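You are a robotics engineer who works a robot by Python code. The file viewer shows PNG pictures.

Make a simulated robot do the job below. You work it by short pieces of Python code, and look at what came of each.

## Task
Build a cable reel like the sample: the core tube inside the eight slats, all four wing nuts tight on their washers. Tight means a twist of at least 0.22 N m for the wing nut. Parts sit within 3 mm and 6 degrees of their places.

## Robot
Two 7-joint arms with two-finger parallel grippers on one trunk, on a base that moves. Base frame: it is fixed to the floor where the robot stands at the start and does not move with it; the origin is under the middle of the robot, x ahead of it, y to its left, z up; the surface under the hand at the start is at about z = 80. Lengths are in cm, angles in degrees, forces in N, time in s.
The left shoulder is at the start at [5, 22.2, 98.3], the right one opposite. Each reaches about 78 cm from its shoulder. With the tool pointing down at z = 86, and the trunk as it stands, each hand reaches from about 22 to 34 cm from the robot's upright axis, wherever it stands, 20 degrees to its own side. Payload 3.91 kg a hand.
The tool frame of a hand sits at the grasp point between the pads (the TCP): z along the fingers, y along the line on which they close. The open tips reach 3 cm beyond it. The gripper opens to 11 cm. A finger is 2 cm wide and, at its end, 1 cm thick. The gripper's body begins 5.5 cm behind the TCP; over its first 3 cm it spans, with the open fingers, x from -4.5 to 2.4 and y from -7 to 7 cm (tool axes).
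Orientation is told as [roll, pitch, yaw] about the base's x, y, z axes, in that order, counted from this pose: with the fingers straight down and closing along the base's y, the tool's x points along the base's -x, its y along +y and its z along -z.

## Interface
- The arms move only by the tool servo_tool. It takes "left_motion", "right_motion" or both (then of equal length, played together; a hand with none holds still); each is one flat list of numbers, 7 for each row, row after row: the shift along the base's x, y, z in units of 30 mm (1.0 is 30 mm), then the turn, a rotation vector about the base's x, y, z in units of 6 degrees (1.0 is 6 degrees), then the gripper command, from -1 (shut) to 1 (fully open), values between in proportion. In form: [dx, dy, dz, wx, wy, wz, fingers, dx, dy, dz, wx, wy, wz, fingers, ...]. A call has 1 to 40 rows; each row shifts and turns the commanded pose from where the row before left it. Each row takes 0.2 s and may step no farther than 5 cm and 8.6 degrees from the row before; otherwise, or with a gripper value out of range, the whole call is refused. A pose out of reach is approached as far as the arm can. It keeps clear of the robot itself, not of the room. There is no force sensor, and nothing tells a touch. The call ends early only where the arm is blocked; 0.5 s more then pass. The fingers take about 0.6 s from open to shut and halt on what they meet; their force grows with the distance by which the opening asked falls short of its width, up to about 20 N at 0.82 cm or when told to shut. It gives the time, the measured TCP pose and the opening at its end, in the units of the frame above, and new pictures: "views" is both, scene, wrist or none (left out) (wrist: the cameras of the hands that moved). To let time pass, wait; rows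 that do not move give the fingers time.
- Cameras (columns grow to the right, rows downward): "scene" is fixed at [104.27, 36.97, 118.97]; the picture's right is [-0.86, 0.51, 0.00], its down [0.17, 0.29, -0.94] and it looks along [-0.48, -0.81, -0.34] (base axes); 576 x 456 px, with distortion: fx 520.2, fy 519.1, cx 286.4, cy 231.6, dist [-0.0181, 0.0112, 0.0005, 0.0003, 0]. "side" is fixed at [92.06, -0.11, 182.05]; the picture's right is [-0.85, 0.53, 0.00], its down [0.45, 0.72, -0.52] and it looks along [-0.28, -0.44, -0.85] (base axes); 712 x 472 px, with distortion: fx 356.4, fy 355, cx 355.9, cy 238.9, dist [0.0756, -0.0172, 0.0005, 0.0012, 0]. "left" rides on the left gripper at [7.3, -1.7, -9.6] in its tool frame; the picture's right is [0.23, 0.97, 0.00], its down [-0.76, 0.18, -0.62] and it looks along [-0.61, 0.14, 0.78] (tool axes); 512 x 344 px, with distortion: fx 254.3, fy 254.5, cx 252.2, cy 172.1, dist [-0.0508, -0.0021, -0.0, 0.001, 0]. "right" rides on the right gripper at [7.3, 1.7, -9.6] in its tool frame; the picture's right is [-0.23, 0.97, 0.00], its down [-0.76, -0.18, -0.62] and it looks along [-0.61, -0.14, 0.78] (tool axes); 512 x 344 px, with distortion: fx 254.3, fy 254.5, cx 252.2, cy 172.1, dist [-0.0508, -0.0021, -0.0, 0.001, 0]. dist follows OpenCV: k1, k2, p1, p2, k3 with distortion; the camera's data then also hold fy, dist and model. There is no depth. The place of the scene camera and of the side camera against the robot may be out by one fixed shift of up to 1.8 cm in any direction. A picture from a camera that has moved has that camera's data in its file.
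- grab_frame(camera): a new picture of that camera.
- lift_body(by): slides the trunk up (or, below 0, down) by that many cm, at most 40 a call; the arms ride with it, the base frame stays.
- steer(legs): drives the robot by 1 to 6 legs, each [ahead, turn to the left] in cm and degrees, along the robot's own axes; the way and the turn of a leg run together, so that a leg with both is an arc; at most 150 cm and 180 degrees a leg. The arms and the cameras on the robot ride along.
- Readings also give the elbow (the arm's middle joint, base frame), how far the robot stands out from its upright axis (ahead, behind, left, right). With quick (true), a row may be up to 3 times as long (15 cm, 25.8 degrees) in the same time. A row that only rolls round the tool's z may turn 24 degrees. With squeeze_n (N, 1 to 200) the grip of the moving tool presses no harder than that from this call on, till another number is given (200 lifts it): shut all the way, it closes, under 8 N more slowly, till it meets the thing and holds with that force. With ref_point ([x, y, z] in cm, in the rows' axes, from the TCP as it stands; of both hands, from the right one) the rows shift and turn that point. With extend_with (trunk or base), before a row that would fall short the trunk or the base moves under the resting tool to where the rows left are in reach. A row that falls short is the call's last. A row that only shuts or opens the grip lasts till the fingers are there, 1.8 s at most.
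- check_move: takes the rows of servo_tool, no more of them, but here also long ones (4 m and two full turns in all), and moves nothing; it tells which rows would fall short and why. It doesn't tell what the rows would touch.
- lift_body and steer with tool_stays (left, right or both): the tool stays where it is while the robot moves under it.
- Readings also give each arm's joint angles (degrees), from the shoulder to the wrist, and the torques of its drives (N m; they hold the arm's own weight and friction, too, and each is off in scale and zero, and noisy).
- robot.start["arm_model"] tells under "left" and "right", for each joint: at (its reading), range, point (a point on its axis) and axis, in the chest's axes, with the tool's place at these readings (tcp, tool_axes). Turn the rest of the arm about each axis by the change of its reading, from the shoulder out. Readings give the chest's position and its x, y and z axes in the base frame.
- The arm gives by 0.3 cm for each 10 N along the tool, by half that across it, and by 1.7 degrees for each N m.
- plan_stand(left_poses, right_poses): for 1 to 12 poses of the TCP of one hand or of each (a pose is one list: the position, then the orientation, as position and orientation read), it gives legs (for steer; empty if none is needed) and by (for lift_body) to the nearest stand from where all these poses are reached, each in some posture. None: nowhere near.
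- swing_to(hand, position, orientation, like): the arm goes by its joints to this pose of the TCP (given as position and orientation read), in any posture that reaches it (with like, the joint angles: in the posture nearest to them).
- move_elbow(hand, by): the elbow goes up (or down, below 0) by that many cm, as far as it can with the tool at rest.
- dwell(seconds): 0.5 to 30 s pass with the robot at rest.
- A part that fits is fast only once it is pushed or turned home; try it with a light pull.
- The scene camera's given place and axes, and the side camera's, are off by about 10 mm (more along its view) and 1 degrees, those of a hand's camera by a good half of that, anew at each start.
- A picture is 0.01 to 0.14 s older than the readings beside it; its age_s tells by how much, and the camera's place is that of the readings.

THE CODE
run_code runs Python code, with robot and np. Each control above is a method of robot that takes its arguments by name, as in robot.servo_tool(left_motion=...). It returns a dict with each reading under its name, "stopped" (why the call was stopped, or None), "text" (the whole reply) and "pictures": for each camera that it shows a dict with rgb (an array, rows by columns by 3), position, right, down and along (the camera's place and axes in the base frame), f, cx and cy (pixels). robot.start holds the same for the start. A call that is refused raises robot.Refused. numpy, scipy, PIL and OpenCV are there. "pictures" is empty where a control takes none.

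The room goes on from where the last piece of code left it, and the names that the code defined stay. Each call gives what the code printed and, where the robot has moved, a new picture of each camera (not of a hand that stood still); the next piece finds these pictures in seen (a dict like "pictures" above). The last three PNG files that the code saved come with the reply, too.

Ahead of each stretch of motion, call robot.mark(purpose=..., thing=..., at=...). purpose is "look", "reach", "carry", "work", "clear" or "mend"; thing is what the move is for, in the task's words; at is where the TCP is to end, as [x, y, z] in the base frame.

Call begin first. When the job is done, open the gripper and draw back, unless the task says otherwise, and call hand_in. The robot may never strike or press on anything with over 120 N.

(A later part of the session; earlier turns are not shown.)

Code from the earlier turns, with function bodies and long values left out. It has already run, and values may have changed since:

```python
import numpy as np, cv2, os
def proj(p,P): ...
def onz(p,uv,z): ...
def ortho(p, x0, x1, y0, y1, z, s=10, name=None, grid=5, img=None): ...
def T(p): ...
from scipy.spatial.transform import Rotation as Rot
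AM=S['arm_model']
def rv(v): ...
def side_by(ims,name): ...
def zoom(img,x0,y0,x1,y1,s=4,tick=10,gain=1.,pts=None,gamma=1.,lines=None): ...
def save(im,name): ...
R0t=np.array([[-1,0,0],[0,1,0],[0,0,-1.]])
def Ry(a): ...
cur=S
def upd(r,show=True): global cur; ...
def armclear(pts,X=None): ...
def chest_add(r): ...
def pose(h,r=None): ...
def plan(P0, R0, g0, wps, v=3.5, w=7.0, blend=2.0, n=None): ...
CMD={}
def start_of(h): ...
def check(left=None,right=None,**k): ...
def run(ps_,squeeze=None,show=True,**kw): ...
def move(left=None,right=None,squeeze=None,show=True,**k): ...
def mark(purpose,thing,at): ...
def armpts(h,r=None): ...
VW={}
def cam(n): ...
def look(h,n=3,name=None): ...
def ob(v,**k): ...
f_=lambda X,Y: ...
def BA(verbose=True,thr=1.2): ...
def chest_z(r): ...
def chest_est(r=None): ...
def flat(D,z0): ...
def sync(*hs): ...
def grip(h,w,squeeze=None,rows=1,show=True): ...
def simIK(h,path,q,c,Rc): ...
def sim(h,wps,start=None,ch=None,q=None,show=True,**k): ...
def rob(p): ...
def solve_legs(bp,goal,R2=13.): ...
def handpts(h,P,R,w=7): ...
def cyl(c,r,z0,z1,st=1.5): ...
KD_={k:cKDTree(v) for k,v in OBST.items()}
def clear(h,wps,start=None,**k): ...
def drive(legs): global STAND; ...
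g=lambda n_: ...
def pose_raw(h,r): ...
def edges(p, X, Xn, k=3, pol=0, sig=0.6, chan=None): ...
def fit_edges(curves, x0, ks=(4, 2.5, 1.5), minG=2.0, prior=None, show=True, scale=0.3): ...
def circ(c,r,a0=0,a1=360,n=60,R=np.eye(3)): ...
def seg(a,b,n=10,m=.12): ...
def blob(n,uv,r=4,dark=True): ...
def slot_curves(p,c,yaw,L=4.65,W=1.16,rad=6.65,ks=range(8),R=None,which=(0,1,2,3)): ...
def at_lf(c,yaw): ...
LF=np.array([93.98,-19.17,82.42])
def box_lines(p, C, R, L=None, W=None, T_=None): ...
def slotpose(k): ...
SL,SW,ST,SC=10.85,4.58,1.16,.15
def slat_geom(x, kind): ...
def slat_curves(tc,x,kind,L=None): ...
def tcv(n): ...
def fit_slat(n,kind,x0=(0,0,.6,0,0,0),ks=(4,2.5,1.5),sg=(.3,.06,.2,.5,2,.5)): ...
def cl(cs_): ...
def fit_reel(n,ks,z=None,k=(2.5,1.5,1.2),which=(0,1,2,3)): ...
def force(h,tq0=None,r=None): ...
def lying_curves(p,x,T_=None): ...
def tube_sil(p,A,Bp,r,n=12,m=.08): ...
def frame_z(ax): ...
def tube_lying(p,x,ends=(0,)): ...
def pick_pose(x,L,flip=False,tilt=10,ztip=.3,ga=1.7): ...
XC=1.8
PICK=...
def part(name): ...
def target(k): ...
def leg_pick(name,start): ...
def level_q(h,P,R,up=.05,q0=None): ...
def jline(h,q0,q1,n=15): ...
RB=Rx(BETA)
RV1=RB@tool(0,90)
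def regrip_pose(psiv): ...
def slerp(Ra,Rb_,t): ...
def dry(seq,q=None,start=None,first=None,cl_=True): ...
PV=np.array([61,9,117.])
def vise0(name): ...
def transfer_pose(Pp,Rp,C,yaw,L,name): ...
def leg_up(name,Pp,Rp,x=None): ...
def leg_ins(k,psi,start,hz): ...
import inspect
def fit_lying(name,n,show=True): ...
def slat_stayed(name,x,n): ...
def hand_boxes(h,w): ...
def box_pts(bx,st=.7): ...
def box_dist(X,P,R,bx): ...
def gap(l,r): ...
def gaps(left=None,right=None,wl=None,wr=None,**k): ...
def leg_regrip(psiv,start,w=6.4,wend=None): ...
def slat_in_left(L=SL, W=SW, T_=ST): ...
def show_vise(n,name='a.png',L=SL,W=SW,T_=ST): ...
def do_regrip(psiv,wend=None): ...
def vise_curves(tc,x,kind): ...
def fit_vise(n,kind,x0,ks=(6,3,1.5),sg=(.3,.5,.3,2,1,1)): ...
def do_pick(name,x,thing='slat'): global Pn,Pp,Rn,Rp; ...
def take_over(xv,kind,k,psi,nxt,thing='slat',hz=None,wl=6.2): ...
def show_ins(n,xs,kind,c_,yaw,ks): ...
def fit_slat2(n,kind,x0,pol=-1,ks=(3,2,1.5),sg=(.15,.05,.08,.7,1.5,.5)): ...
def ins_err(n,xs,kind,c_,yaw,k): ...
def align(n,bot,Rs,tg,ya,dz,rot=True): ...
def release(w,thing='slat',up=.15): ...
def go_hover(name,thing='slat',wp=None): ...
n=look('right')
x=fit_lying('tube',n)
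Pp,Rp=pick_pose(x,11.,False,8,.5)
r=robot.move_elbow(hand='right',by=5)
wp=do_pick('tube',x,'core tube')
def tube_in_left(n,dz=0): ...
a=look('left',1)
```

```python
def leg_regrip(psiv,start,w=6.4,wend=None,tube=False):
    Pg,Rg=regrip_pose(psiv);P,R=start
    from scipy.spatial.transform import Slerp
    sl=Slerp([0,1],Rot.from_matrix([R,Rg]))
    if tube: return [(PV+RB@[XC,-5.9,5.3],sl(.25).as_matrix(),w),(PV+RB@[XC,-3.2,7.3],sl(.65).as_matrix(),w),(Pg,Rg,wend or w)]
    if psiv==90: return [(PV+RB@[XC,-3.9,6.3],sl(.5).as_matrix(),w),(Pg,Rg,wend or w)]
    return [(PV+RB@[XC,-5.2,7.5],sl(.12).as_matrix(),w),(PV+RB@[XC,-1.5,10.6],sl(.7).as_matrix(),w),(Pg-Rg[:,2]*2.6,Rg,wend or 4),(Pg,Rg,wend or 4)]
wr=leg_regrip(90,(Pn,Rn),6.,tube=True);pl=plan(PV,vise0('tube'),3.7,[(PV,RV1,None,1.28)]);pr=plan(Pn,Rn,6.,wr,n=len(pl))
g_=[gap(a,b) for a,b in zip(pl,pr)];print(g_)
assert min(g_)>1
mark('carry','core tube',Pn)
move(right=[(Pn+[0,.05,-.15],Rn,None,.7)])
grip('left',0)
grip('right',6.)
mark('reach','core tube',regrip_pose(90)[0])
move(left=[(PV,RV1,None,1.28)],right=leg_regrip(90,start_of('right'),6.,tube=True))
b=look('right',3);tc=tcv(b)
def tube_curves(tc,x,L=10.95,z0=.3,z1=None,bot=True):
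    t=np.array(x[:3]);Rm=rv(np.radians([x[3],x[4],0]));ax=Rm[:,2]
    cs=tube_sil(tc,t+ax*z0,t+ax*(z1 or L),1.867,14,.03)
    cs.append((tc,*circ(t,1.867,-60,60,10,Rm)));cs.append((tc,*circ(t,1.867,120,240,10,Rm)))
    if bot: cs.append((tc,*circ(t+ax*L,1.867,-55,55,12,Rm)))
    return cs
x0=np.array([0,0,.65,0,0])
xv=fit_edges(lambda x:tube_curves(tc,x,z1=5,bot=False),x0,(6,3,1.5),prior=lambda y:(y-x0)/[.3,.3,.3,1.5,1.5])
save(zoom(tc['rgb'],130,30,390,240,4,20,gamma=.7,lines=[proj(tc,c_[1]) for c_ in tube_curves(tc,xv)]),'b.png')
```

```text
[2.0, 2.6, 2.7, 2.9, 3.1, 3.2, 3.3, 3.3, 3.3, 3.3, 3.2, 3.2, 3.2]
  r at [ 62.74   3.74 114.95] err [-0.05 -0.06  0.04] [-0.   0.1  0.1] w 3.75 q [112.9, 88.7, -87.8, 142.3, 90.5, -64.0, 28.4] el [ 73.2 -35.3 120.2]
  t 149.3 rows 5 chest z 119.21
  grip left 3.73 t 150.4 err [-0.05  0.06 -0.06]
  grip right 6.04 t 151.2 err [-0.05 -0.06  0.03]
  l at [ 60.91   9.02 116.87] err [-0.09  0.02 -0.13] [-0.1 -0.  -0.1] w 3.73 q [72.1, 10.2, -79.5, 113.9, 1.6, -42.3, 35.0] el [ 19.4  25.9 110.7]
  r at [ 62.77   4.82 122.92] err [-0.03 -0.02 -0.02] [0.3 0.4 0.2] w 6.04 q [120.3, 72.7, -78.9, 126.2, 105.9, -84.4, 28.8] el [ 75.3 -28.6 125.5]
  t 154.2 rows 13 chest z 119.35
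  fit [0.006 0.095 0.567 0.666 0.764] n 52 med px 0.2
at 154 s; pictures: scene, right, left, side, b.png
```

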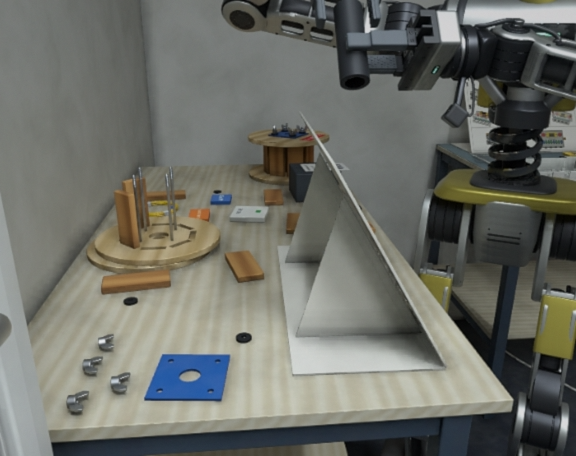

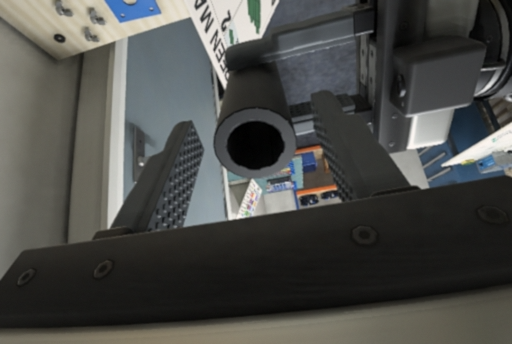

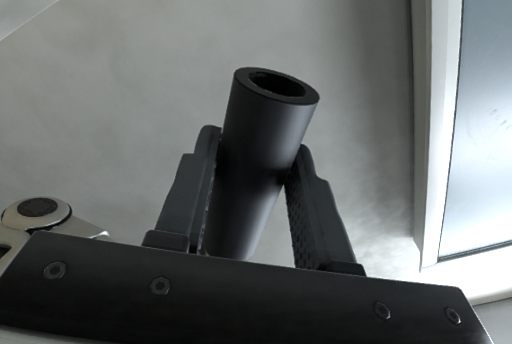

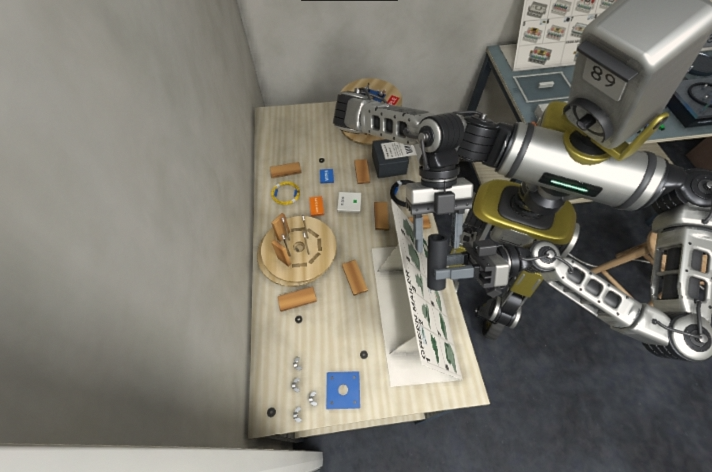

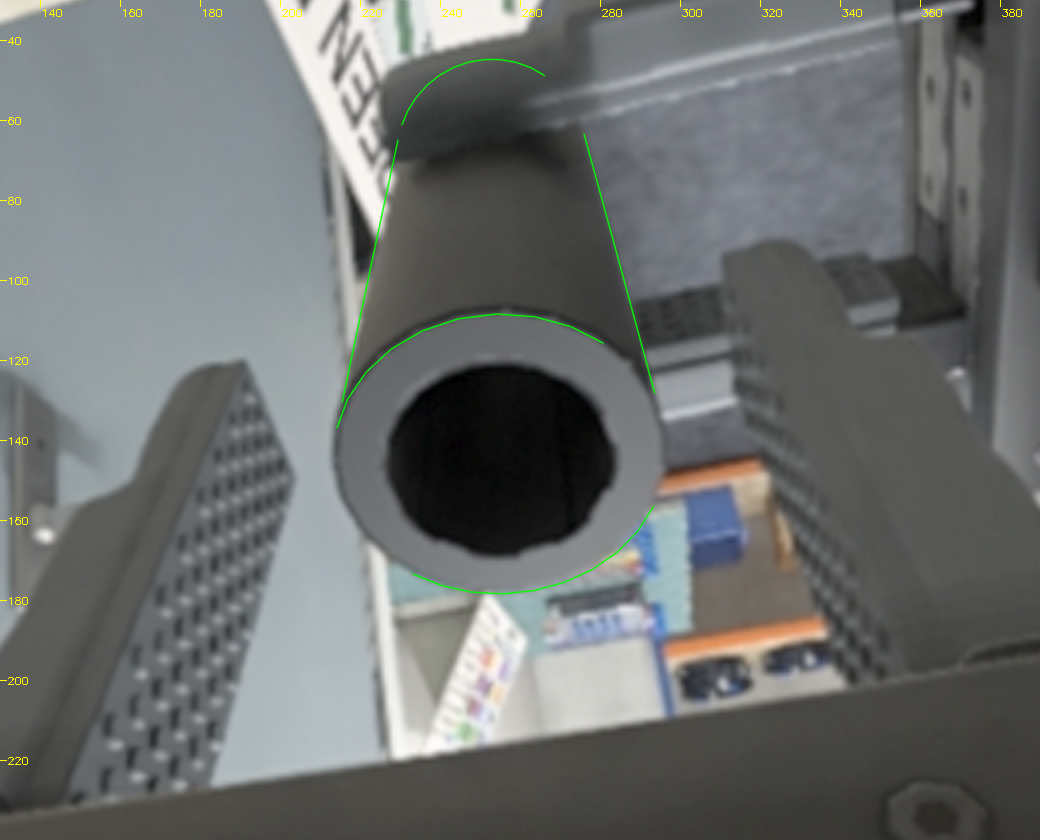

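```python
xt=xv.copy()
ps=take_over([xv[0],xv[1],xv[2]],'w','c',90,'S4',thing='core tube',hz=xv[2]+10.95)
run(ps)
n=look('right',3);tc=tcv(n)
x0=np.array([0,0,.57,.3,.7])
xt=fit_edges(lambda x:tube_curves(tc,x,z0=3),x0,(4,2.5,1.5),prior=lambda y:(y-x0)/[.2,.05,.1,1.,1.5])
cc,yc=fit_reel(n,(5,6,7-7,4))
p=cam(n)
def show_tube(n,xt,cc,yc,ks=(5,6,4,0)):
    p=cam(n);tc=tcv(n)
    ls=[proj(tc,c_[1]) for c_ in tube_curves(tc,xt,z0=3)]+[proj(p,c_[1]) for c_ in slot_curves(p,cc,yc,4.62,1.23,6.6,ks)]+[proj(p,circ(cc,1.92,0,360,30)[0])]
    side_by([zoom(p['rgb'],110,0,390,200,3.5,20,lines=ls,gamma=.8),zoom(p['rgb'],200,20,300,110,8,20,gamma=.7)],'a.png')
show_tube(n,xt,cc,yc)
```

```text
grip right 3.73 t 155.2 err [ 0.04 -0.05 -0.05]
  grip left 6.22 t 155.8 err [-0.04  0.01 -0.08]
  r at [ 94.02 -19.23  95.51] err [ 0.04 -0.06  0.14] [ 0.2  0.1 -0.3] w 3.73 q [98.2, 94.0, -106.6, 78.1, 91.4, -81.6, -45.8] el [ 72.  -37.4 118.7]
  l at [ 60.97   9.02 116.97] err [-0.03  0.02 -0.03] [-0.1 -0.  -0.1] w 6.22 q [107.5, 7.3, -109.5, 113.8, -13.2, -46.2, -10.3] el [ 20.7  25.2 127.9]
  t 160.3 rows 20 chest z 119.25
  fit [-0.014 -0.006  0.596 -1.321  1.42 ] n 54 med px 0.16
  fit [ 93.819 -19.062  -0.33 ] n 48 med px 0.17
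at 160 s; pictures: scene, right, left, side, a.png
```

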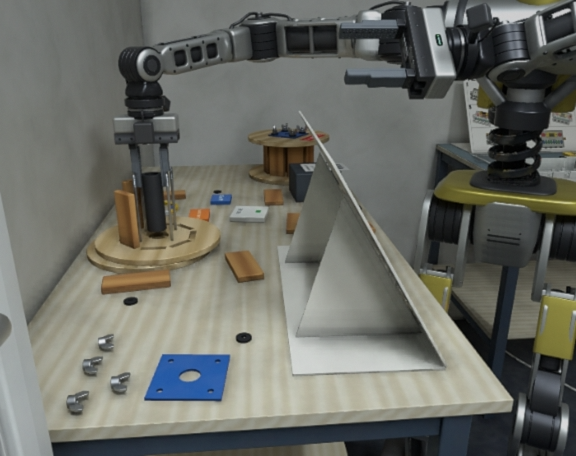

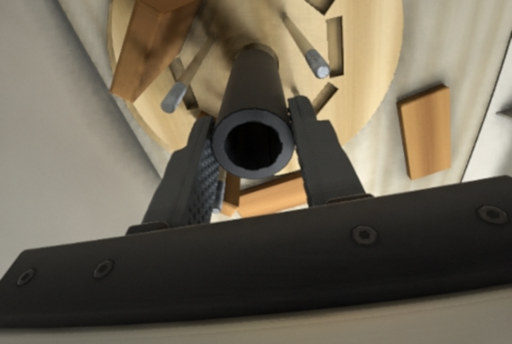

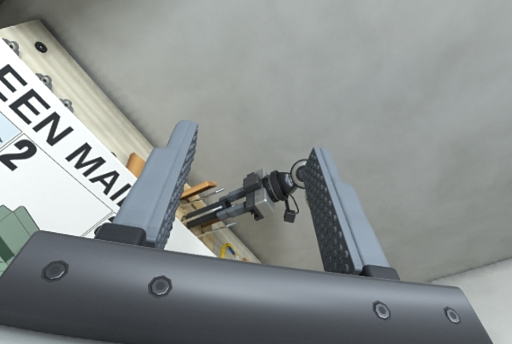

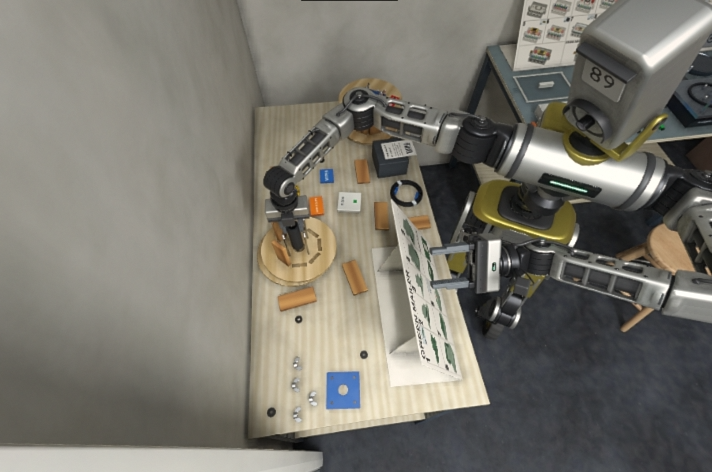

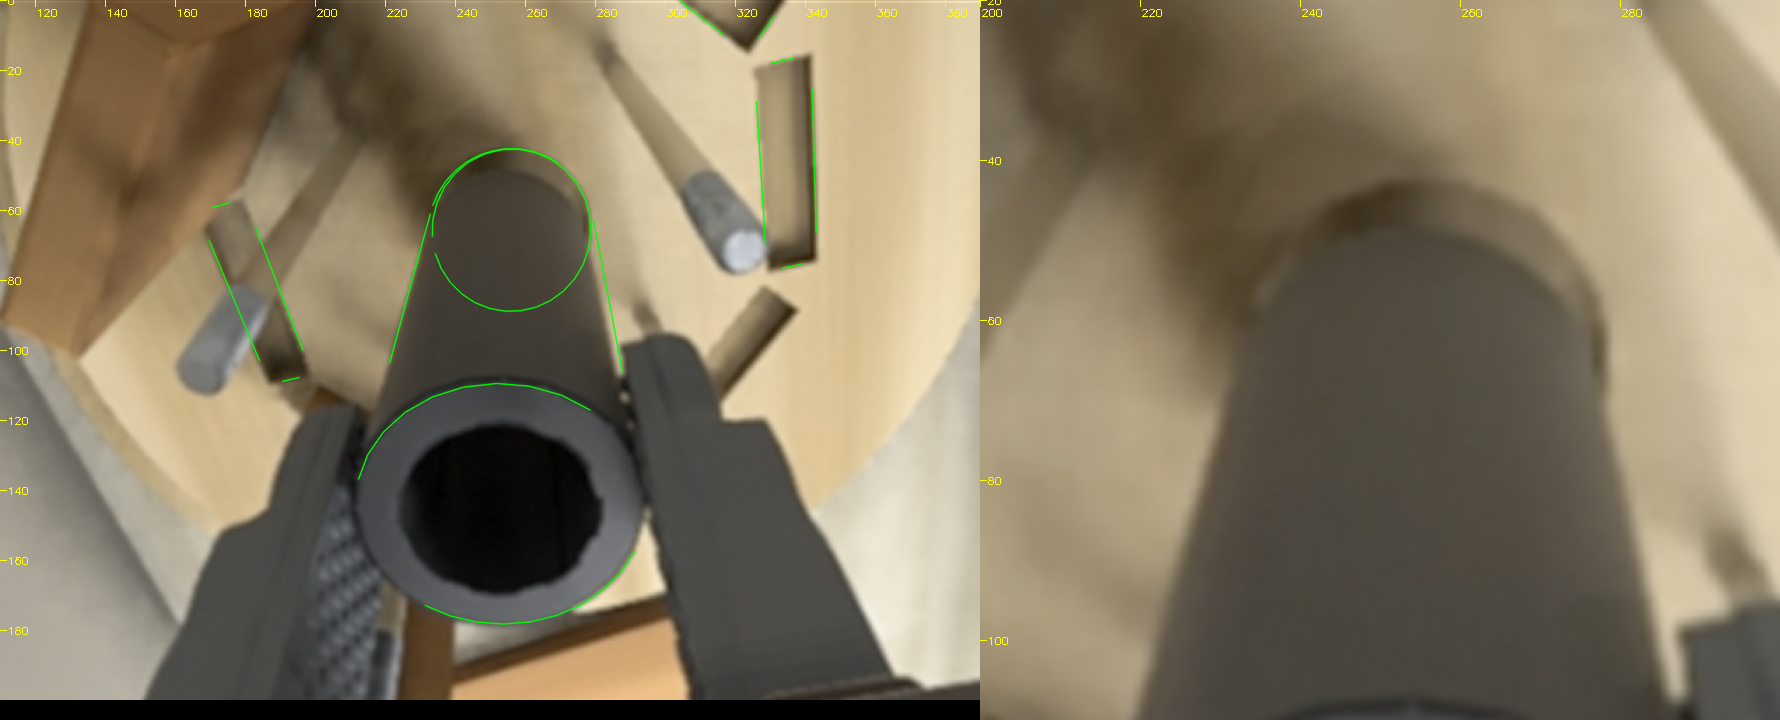

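```python
def fit_tube(n,x0,ks=(2,1.5,1.2)):
    tc=tcv(n);x0=np.array(x0,float)
    def cv_(x):
        cs=tube_curves(tc,x,z0=3,bot=False);t=np.array(x[:3]);Rm=rv(np.radians([x[3],x[4],0]))
        cs.append((tc,*circ(t+Rm[:,2]*10.9,1.867,0,80,14,Rm)));return cs
    return fit_edges(cv_,x0,ks,prior=lambda y:(y-x0)/[.2,.05,.1,1.,1.5])
def fit_centre(n,c_,yaw,ks):
    p=cam(n);x0=np.array([c_[0],c_[1],yaw,1.92])
    def cv_(x):
        C=np.array([x[0],x[1],c_[2]]);return slot_curves(p,C,x[2],4.62,1.23,6.6,ks)+[(p,*circ(C,x[3],200,300,14))]
    x=fit_edges(cv_,x0,(2,1.5,1.2),prior=lambda y:(y-x0)/[.3,.3,1,.1]);return np.array([x[0],x[1],c_[2]]),x[2]
def tube_err(n,xt,cc):
    P,R=VW[n]['P'],VW[n]['R'];Rm=rv(np.radians([xt[3],xt[4],0]));bot=P+R@(xt[:3]+Rm@[0,0,10.95]);Rs=R@Rm
    print('  bottom-pocket',(bot-cc).round(3),'lean',np.degrees(-Rs[:2,2]).round(2));return bot,Rs
xt=fit_tube(n,[0,0,.6,.5,-1.])
cc,yc=fit_centre(n,cc,yc,(5,4,3,0))
show_tube(n,xt,cc,yc);bot,Rs=tube_err(n,xt,cc)
```

```text
fit [-0.056 -0.026  0.647 -0.228 -0.395] n 64 med px 0.16
  fit [ 93.818 -19.058  -0.338   1.931] n 76 med px 0.14
  bottom-pocket [ 0.159 -0.007  1.564] lean [ 0.34 -0.58]
at 160 s; pictures: a.png
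```

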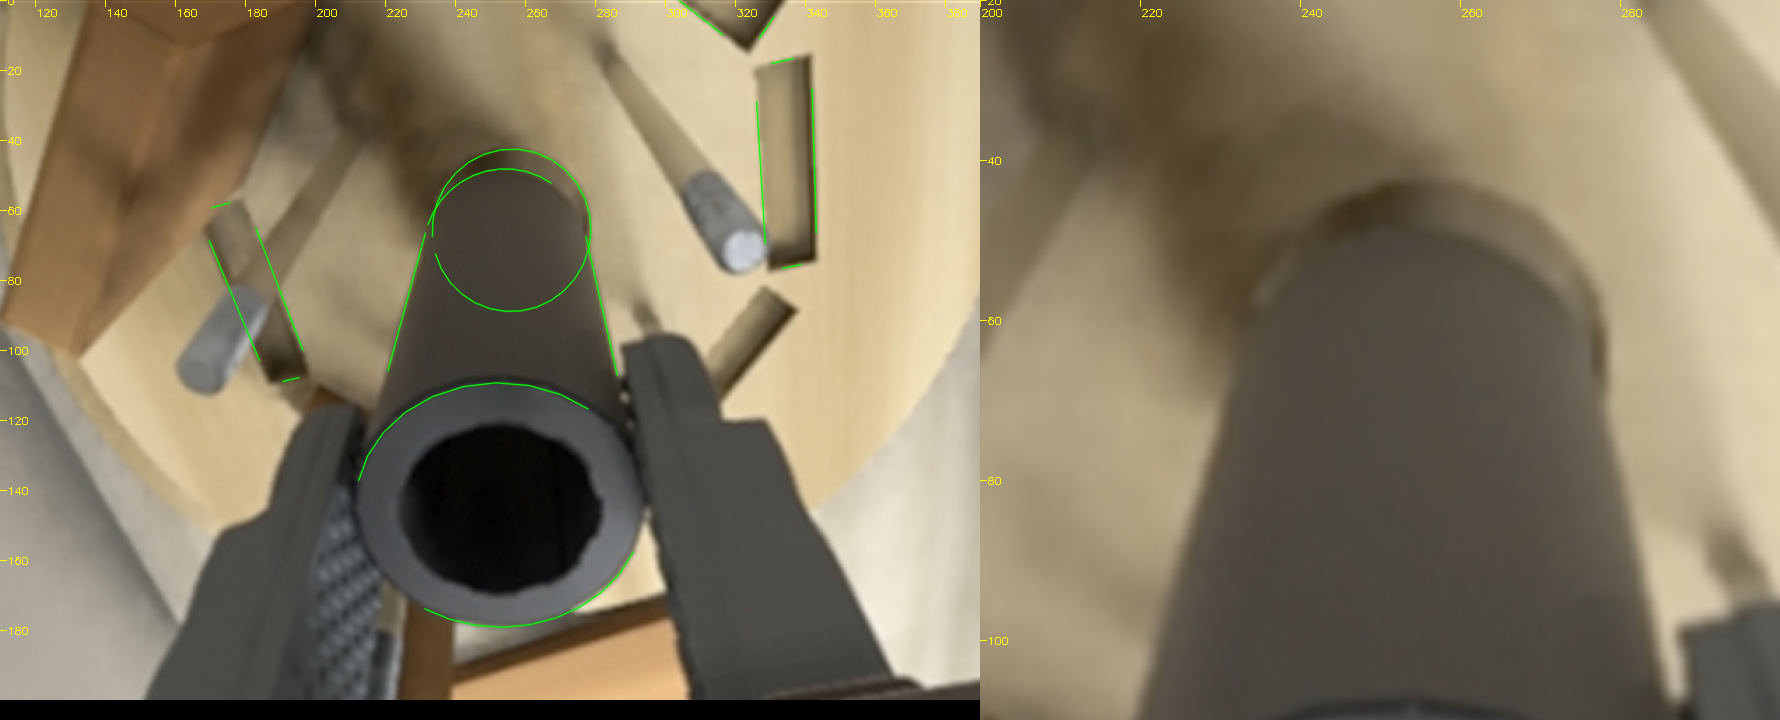

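```python
Pd,Rd=align(n,bot,Rs,cc,0,.3,rot=False)
mark('carry','core tube',Pd-[0,0,.9])
move(right=[(Pd,Rd,None,.25)])
tq0=np.array(cur['right_joint torques'])
n=look('right',3);xt=fit_tube(n,xt,(1.2,1.));cc,yc=fit_reel(n,(5,4,3,0))
show_tube(n,xt,cc,yc);bot,Rs=tube_err(n,xt,cc)
```

```text
r at [ 93.86 -19.17  94.22] err [ 0.04 -0.01  0.11] [ 0.1  0.2 -0.3] w 3.73 q [96.7, 93.6, -107.9, 78.0, 92.2, -79.0, -45.6] el [ 72.3 -37.6 118.7]
  t 161.4 rows 4 chest z 119.25
  fit [-0.057 -0.027  0.646 -0.313 -0.043] n 52 med px 0.1
  fit [ 93.795 -19.084  -0.286] n 62 med px 0.16
  bottom-pocket [-0.012  0.005  0.272] lean [ 0.53 -0.19]
at 161 s; pictures: scene, right, side, a.png
```

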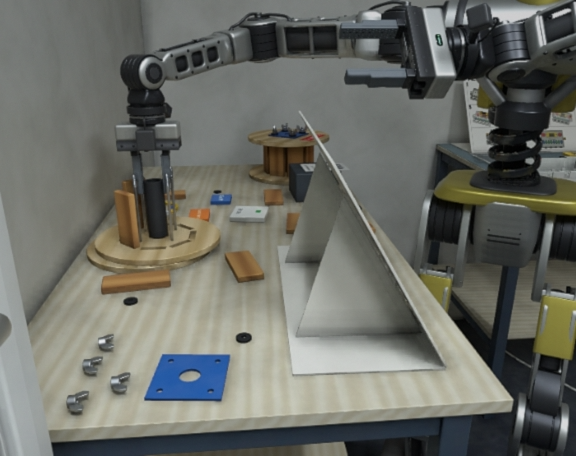

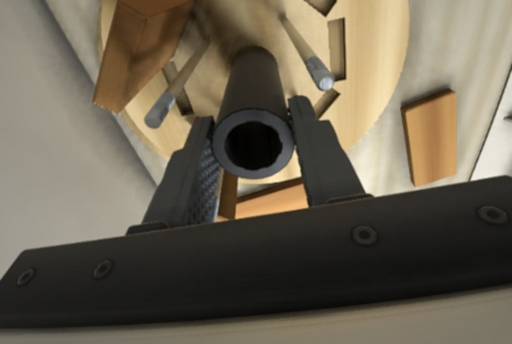

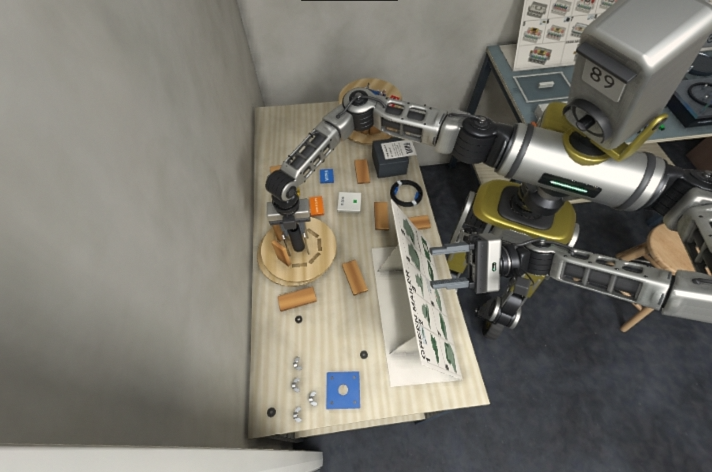

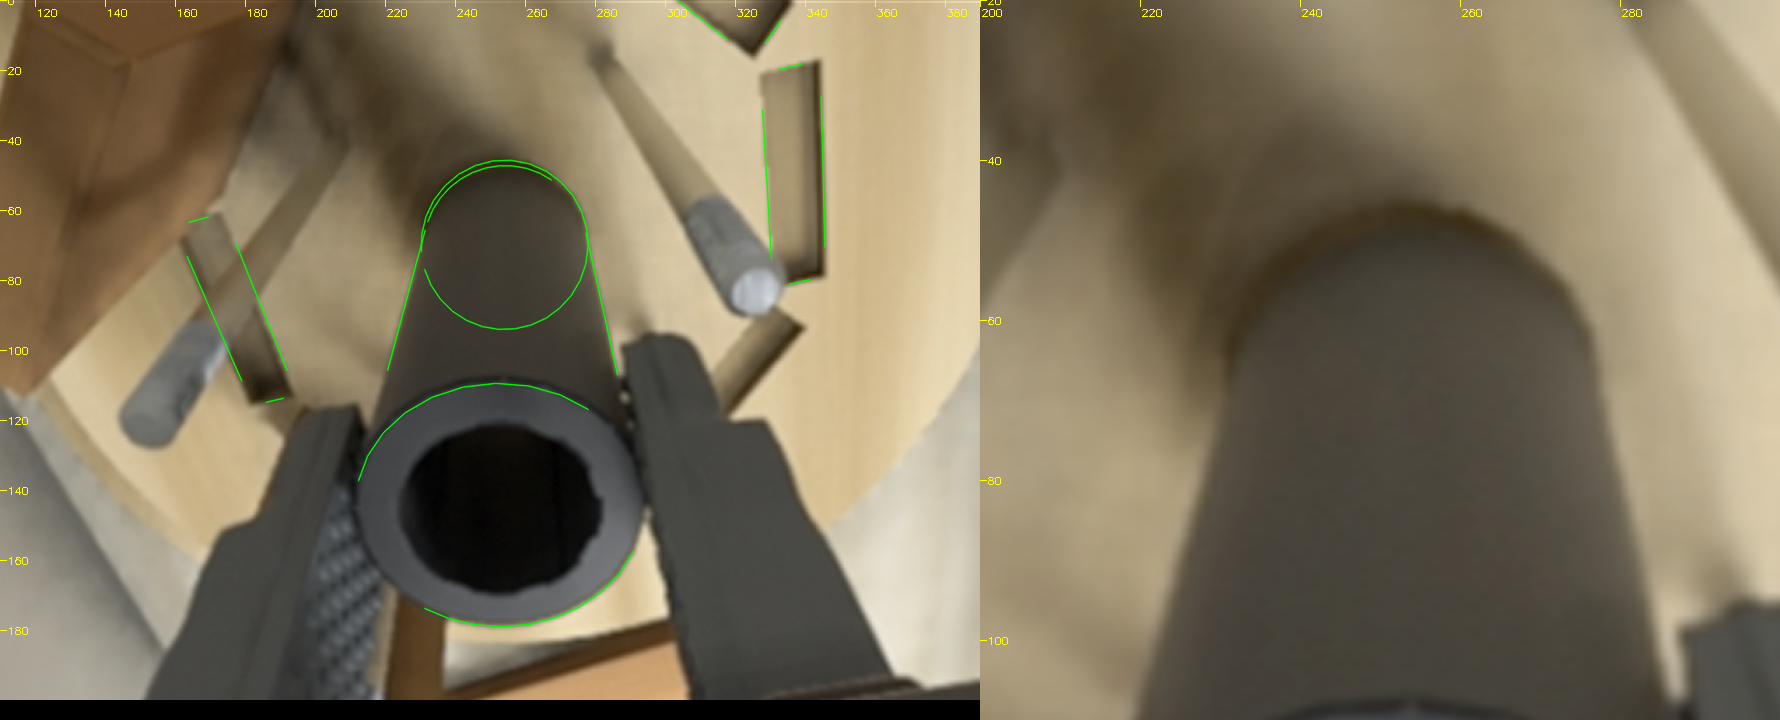

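```python
P,R=start_of('right');Pd=P+[0,-.04,-.1]
mark('work','core tube',Pd-[0,0,1])
move(right=[(Pd,R,None,.05),(Pd-[0,0,1.0],R,None,.1)],blend=1)
print(force('right',tq0))
n=look('right',3);cc,yc=fit_reel(n,(5,4,3,0))
show_tube(n,xt,cc,yc);bot,Rs=tube_err(n,xt,cc)
```

```text
r at [ 93.91 -19.22  93.32] err [ 0.09 -0.01  0.31] [-0.1  0.1 -0.3] w 3.73 q [95.6, 93.1, -108.7, 77.5, 92.6, -77.3, -45.7] el [ 72.3 -37.2 118.5]
  t 162.6 rows 5 chest z 119.2
(array([-0.8, -1. ,  7.6]), array([-1.93, -0.04, -1.67,  0.28,  0.09,  0.4 ,  0.12]))
  fit [ 93.875 -19.129  -0.343] n 56 med px 0.08
  bottom-pocket [-0.024 -0.04  -0.629] lean [0.44 0.05]
at 163 s; pictures: scene, right, side, a.png
```

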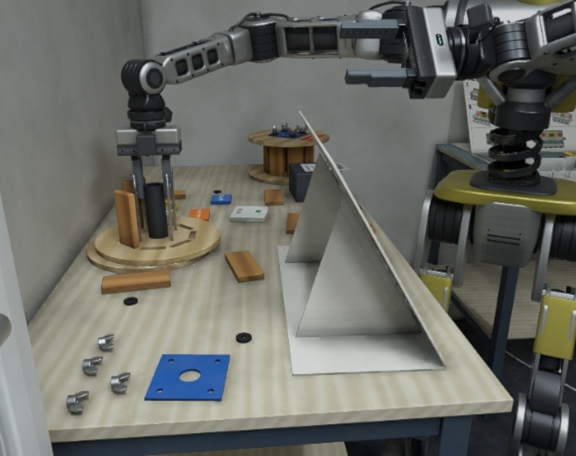

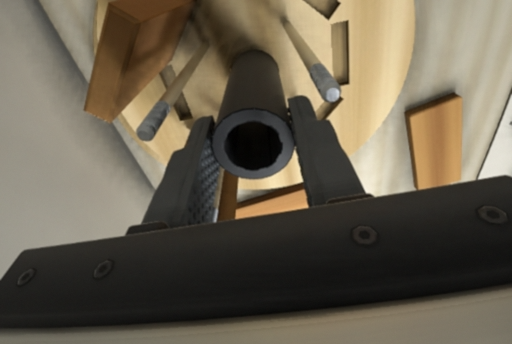

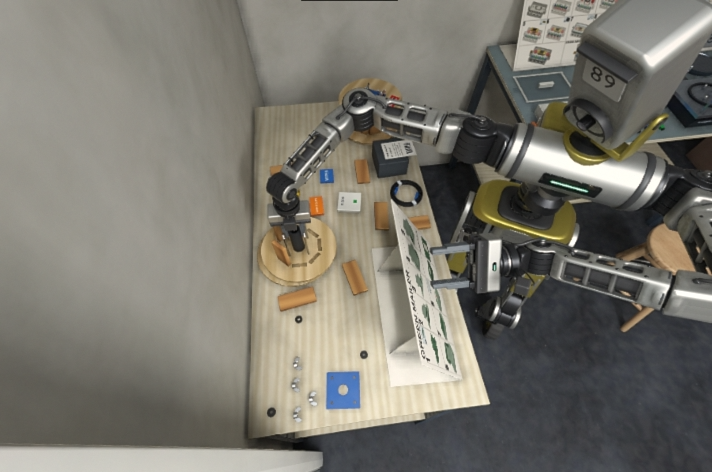

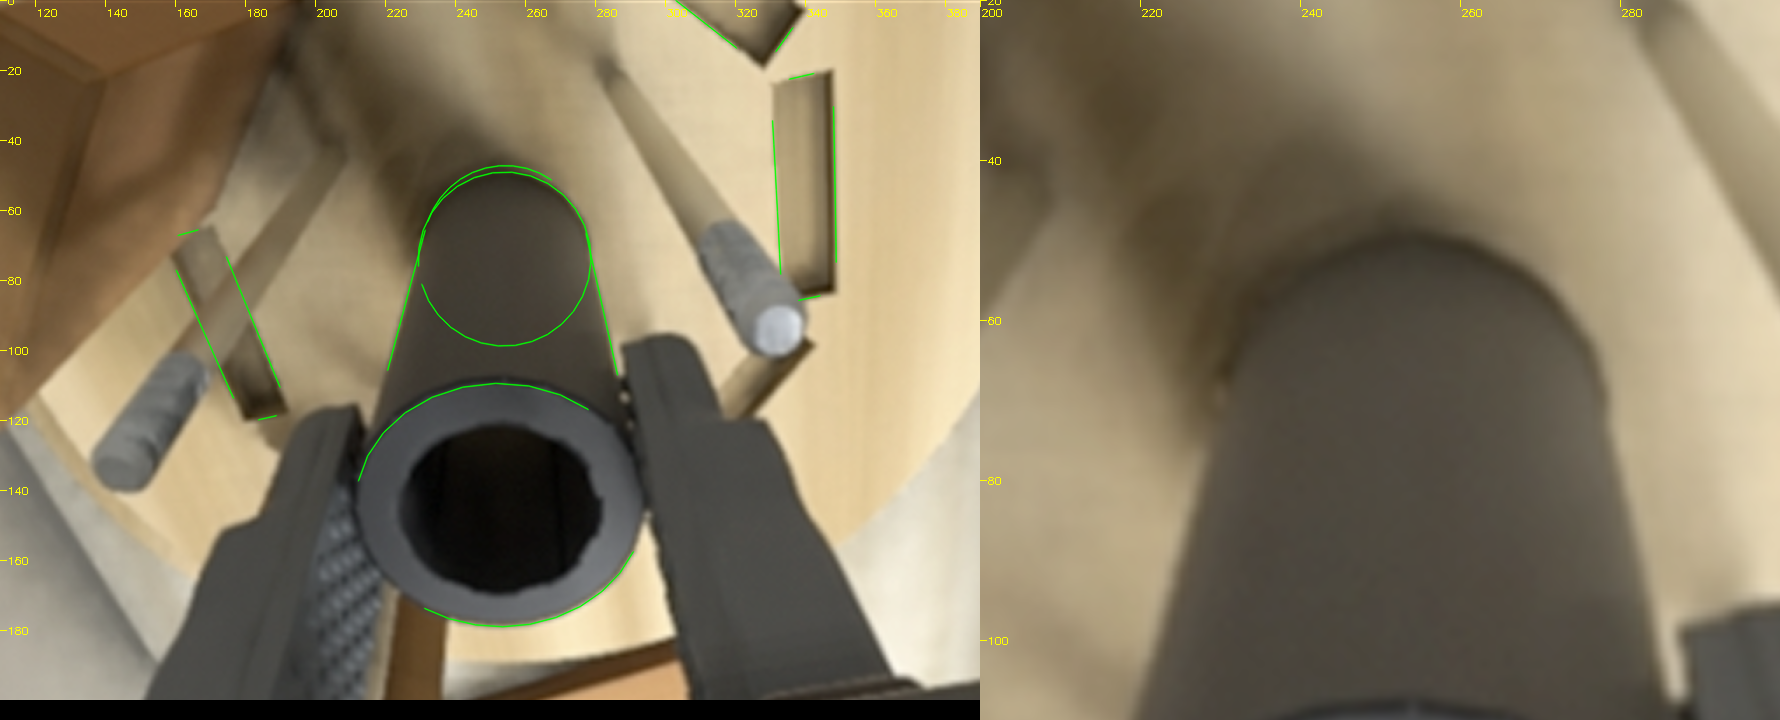

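```python
LF[:2]=[93.88,-19.17];LFyaw=-.3
release(5.3,'core tube')
wp,(Pp,Rp)=leg_pick('S4',start_of('right'))
wp=[wp[0],(wp[1][0],wp[1][1],5.6),(Pp+[0,0,7],Rp,5.6)]
c_=clear('right',wp);q,st=sim('right',wp+[(Pp,Rp,None)]);check(right=wp)
mark('reach','slat',Pp);move(right=wp)
n=look('right');x=fit_lying('S4',n)
p=cam(n);save(ortho(p,58,78,-60,-38,87.2,30,grid=2),'b.png')
```

```text
grip right 5.32 t 163.8 err [-0.01 -0.09  0.07]
right {'sign': 11.0, 'dbox': 1.4, 'sample': 13.3, 'wall': 9.5, 'zmin': 87.1}
right 34 rows; end q [  69.  139. -129.  111.   83.  -37.  122.] maxerr 0.02 min [  62.   94. -129.   78.   74. -100.  -46.] max [105. 147. -96. 119.  92. -37. 122.] el [ 54. -51. 126.] sign 14.1
32 rows: every row is in reach
  r at [ 69.38 -45.91  90.3 ] err [-0.1  -0.01  0.1 ] [-0.1 -0.2 -0.1] w 5.56 q [54.8, 145.5, -116.8, 118.1, 95.7, -37.3, 114.9] el [ 52.4 -49.1 132.1]
  t 171.0 rows 32 chest z 119.45
  fit [ 69.14  -49.707  88.562] n 44 med px 0.11
[ 69.39713141 -49.76292457  88.72179563] -> [ 69.14 -49.71  88.56]
at 171 s; pictures: scene, right, side, a.png, b.png
```

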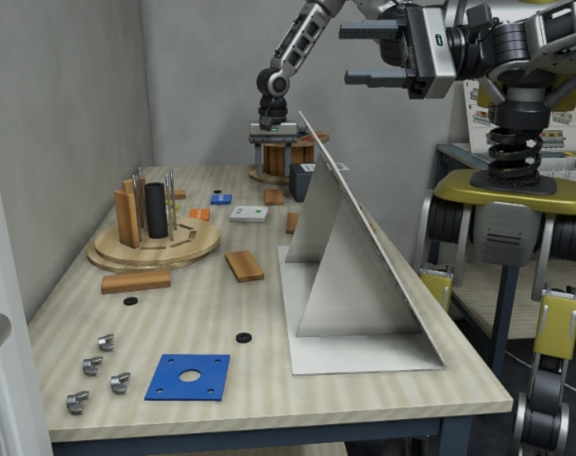

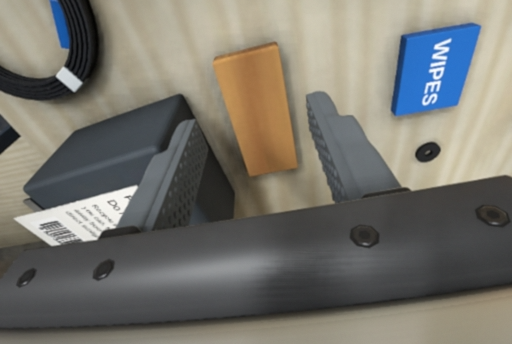

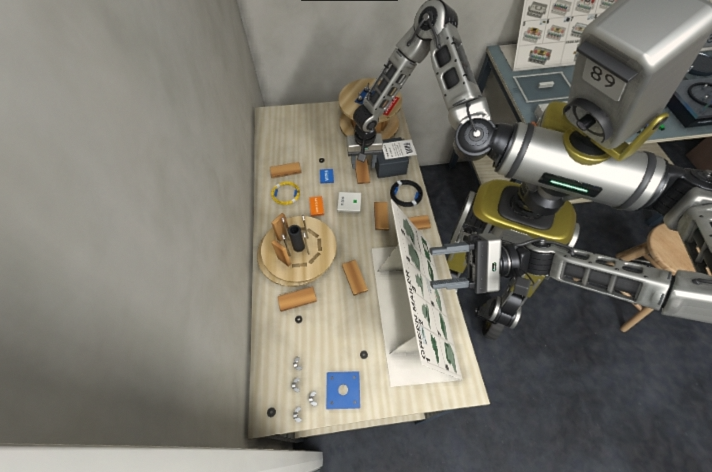

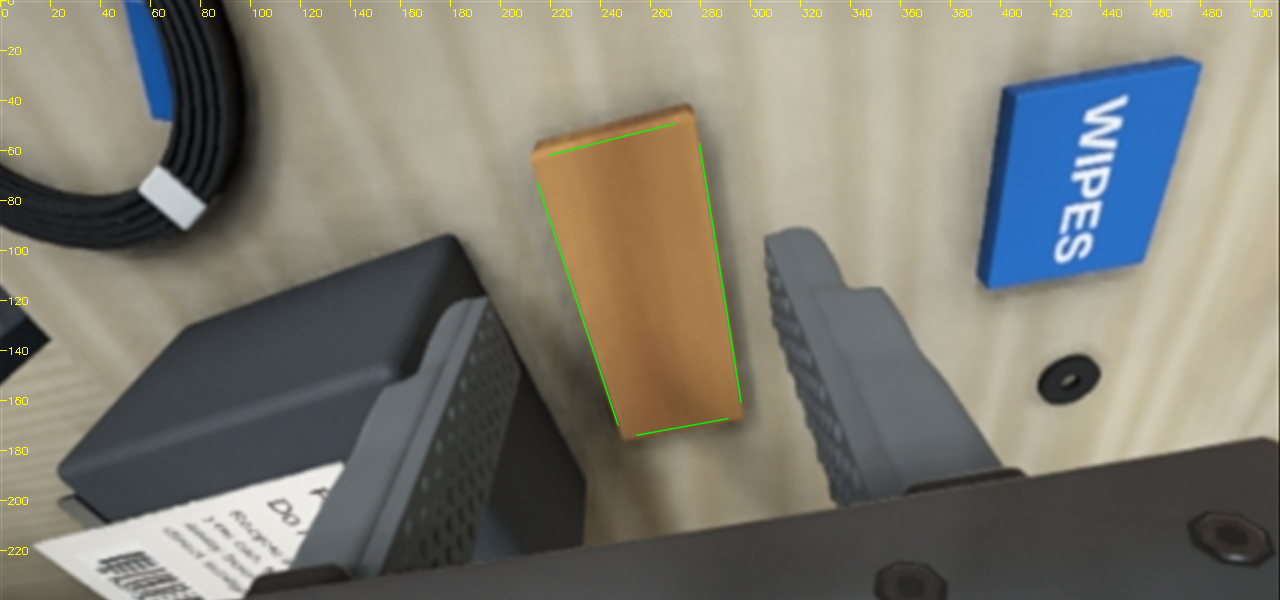

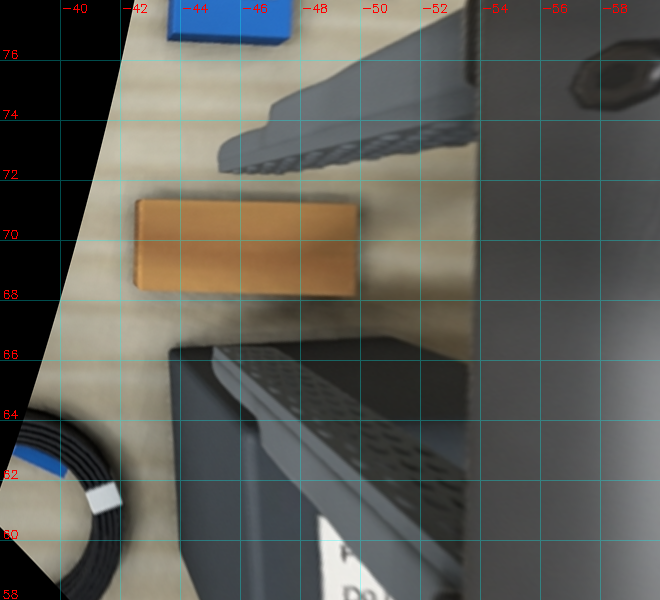

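```python
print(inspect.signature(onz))
for uv in [(181,93.5),(234.5,193),(74,130)]: print(uv,np.round(onz(p,uv,80.1),2))
print(np.round(onz(p,(24,187),87.2),2),np.round(onz(p,(160,148),87.2),2))
print(pick_pose(x,SL,True,3,.25)[0], p['position'])
```

```text
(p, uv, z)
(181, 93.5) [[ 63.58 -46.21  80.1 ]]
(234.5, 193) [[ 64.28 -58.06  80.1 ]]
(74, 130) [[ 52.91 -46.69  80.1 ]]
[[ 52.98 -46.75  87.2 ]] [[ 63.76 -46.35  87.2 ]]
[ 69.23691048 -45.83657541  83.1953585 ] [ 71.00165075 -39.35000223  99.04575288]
at 171 s; pictures: none, as the robot has not moved
```

```python
wp=do_pick('S4',x)
c_=clear('right',wp);q,st=sim('right',wp+[(Pn,Rn,None),(*regrip_pose(90),None)]);print(gaps(right=wp+[(Pn,Rn,None,.7)],wr=4.5)[-6:])
check(right=wp)
```

```text
r at [ 69.44 -45.98  83.24] err [ 0.1  -0.16  0.04] [-0.1 -0.3  0. ] w 5.56 q [51.7, 129.6, -128.1, 111.4, 91.2, -20.4, 124.5] el [ 59.7 -47.1 129.3]
  t 172.4 rows 5 chest z 119.28
  side edges [(-1.4, 15.5), (-1.5, 12.4)]
  grip right 4.49 t 173.4 err [ 0.06 -0.05  0.03]
right {'sign': 6.2, 'dbox': 1.2, 'sample': 12.9, 'wall': 19.8, 'zmin': 80.8}
right 36 rows; end q [  77.   57.  -26.  126.   95. -108.   33.] maxerr 0.01 min [  18.   57. -127.  107.   90. -108.    8.] max [ 77. 142.  12. 139. 107. -21. 123.] el [ 76. -20. 117.] sign 6.6
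[5.9, 4.3, 3.1, 3.1, 2.2, 1.8]
32 rows: every row is in reach
at 173 s; pictures: scene, right, side
```

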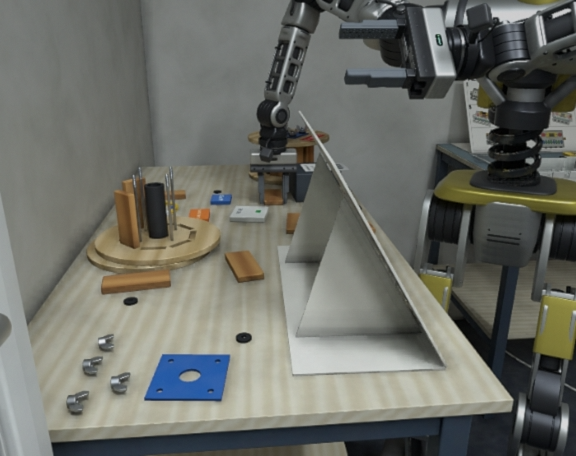

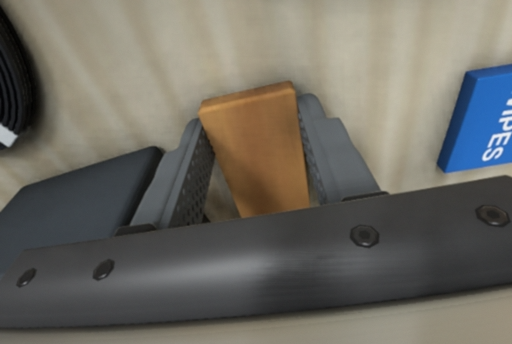

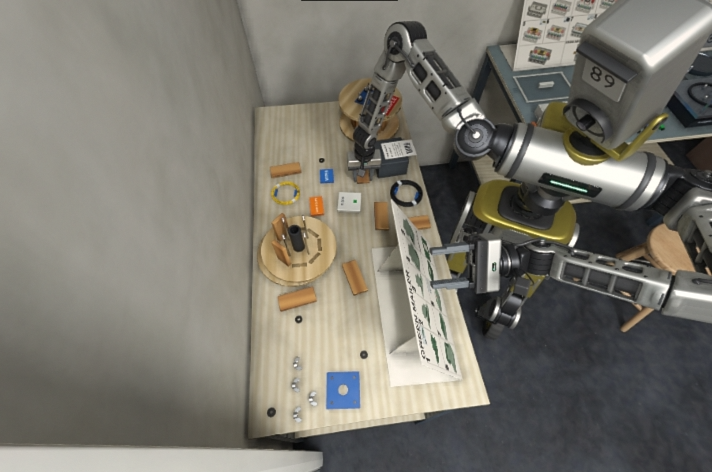

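```python
def reel_d(X,r=7.6,zt=95.5):
    d=np.linalg.norm(X[:,:2]-LF[:2],axis=1)-r;return float(np.hypot(np.maximum(d,0),np.maximum(X[:,2]-zt,0)).min())
def held_pts(tilt):
    Rm=Ry(-tilt)@R0t;e=Rm.T@[1,0,0];dn=Rm.T@[0,0,-1]
    return np.array([np.array([0,b,2.8])+e*a+dn*.4 for a in(-1.7,2,5,9.2) for b in(-2.3,0,2.3)])
def carry_clear(wp,name):
    path=plan(*start_of('right'),0,wp);H=held_pts(PICK[name][1])
    X=np.vstack([P+H@R.T for P,R,g in path]);Xh=np.vstack([handpts('right',P,R,4.5) for P,R,g in path])
    o=dict(reel=round(min(reel_d(X),reel_d(Xh)),1),**{k_:round(float(t.query(X)[0].min()),1) for k_,t in KD_.items()});print('held',o);return o
o=carry_clear(wp,'S4');assert min(o.values())>1.5
mark('carry','slat',Pn)
move(right=wp+[(Pn,Rn,None,.6)])
a=look('left',1);save(show_vise(a),'a.png')
```

```text
held {'reel': 5.4, 'sign': 5.7, 'dbox': 2.6, 'sample': 10.3, 'wall': 14.2}
  r at [ 62.82   3.53 115.75] err [-0.   -0.05  0.22] [ 0.3 -0.2  0. ] w 4.49 q [37.5, 82.9, -7.9, 141.9, 89.9, -72.1, 27.6] el [ 73.6 -34.1 117.6]
  t 180.9 rows 35 chest z 119.39
at 181 s; pictures: scene, right, side, a.png
```

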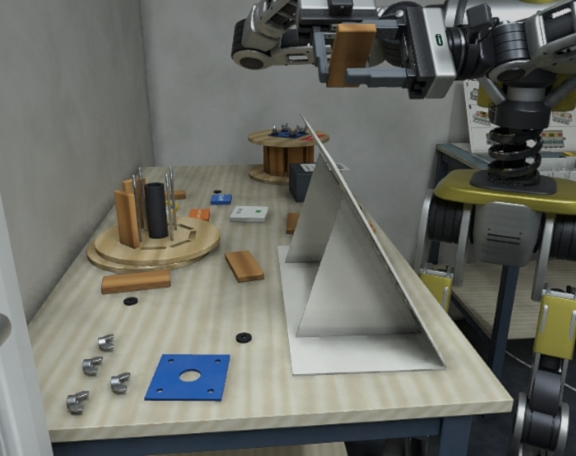

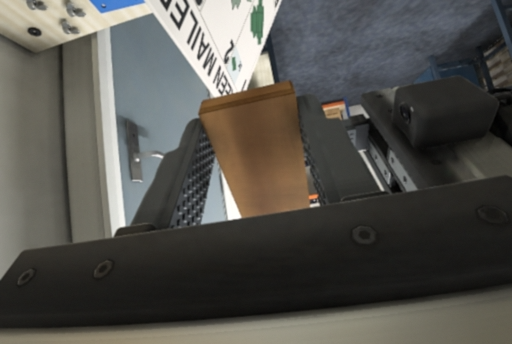

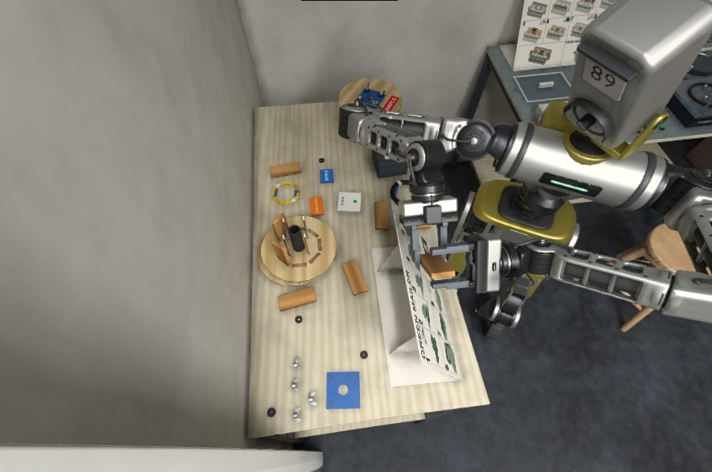

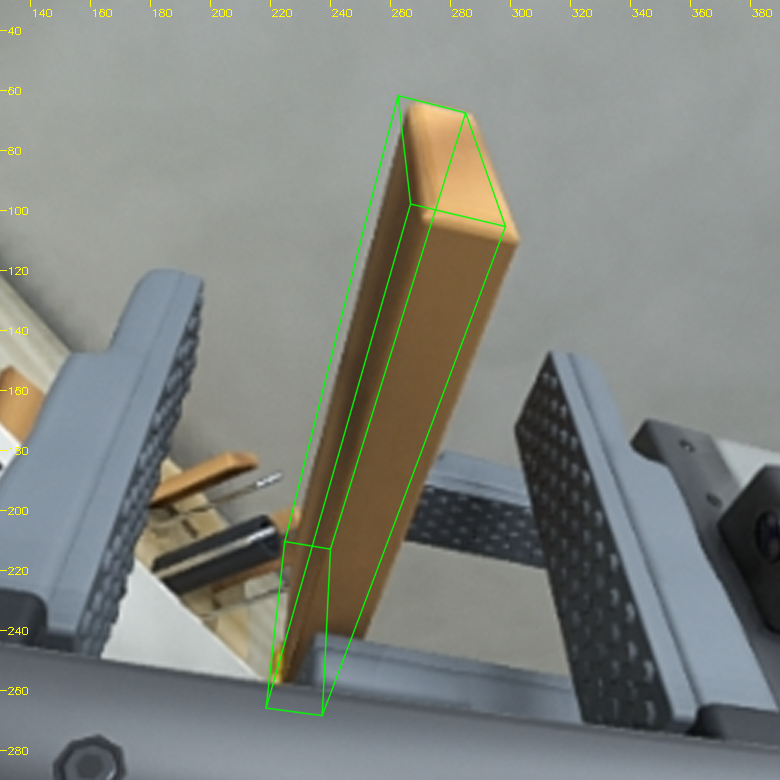

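```python
print(AM['right']['range'])
wr=leg_regrip(90,start_of('right'));q,st=sim('right',wr);q,st=sim('right',leg_ins(3,135,st,11.5),start=st,q=q)
def hand_over(psiv,wend=None,thing='slat'):
    mark('carry',thing,regrip_pose(psiv)[0])
    w=grip('left',0)
    if abs(w-1.13)>.15: raise RuntimeError('left width')
    grip('right',6.4)
    mark('reach',thing,regrip_pose(psiv)[0])
    do_regrip(psiv,wend)
    return look('right',3)
b=hand_over(90);xv=fit_vise(b,'w',(0,0,.65,0,0,0))
```

```text
[[-66.0, 170.0], [-23.0, 147.0], [-147.0, 147.0], [2.0, 144.0], [-164.0, 164.0], [-115.0, 115.0], [-172.0, 172.0]]
right 5 rows; end q [  77.   58.  -27.  126.   95. -108.   33.] maxerr 0.02 min [  42.   58.  -27.  126.   91. -108.   28.] max [ 77.  80.  -9. 141.  95. -76.  33.] el [ 76. -21. 117.] sign 6.9
right 19 rows; end q [ 34.  95. -48.  91.  94. -77. -78.] maxerr 0.01 min [  34.   58.  -48.   91.   94. -109.  -78.] max [ 76.  97. -21. 125.  98. -77.  32.] el [ 72. -37. 121.] sign 6.9
  grip left 1.13 t 181.6 err [-0.05  0.   -0.02]
  grip right 6.39 t 182.2 err [0.   0.   0.16]
  l at [ 60.98   8.96 117.02] err [-0.02 -0.04  0.02] [-0.1 -0.2  0. ] w 1.13 q [72.9, 10.0, -79.9, 113.8, 1.3, -42.6, 36.0] el [ 19.3  25.7 110.8]
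  r at [ 62.89   4.79 123.14] err [ 0.09 -0.05  0.2 ] [ 0.2  0.2 -0.1] w 6.39 q [81.9, 61.8, -32.8, 125.7, 97.4, -103.1, 32.5] el [ 76.4 -22.5 118.9]
  t 185.3 rows 13 chest z 119.33
  fit [-0.001  0.034  0.645 -0.214  0.496 -0.358] n 52 med px 0.11
at 185 s; pictures: scene, right, left, side, b.png
```

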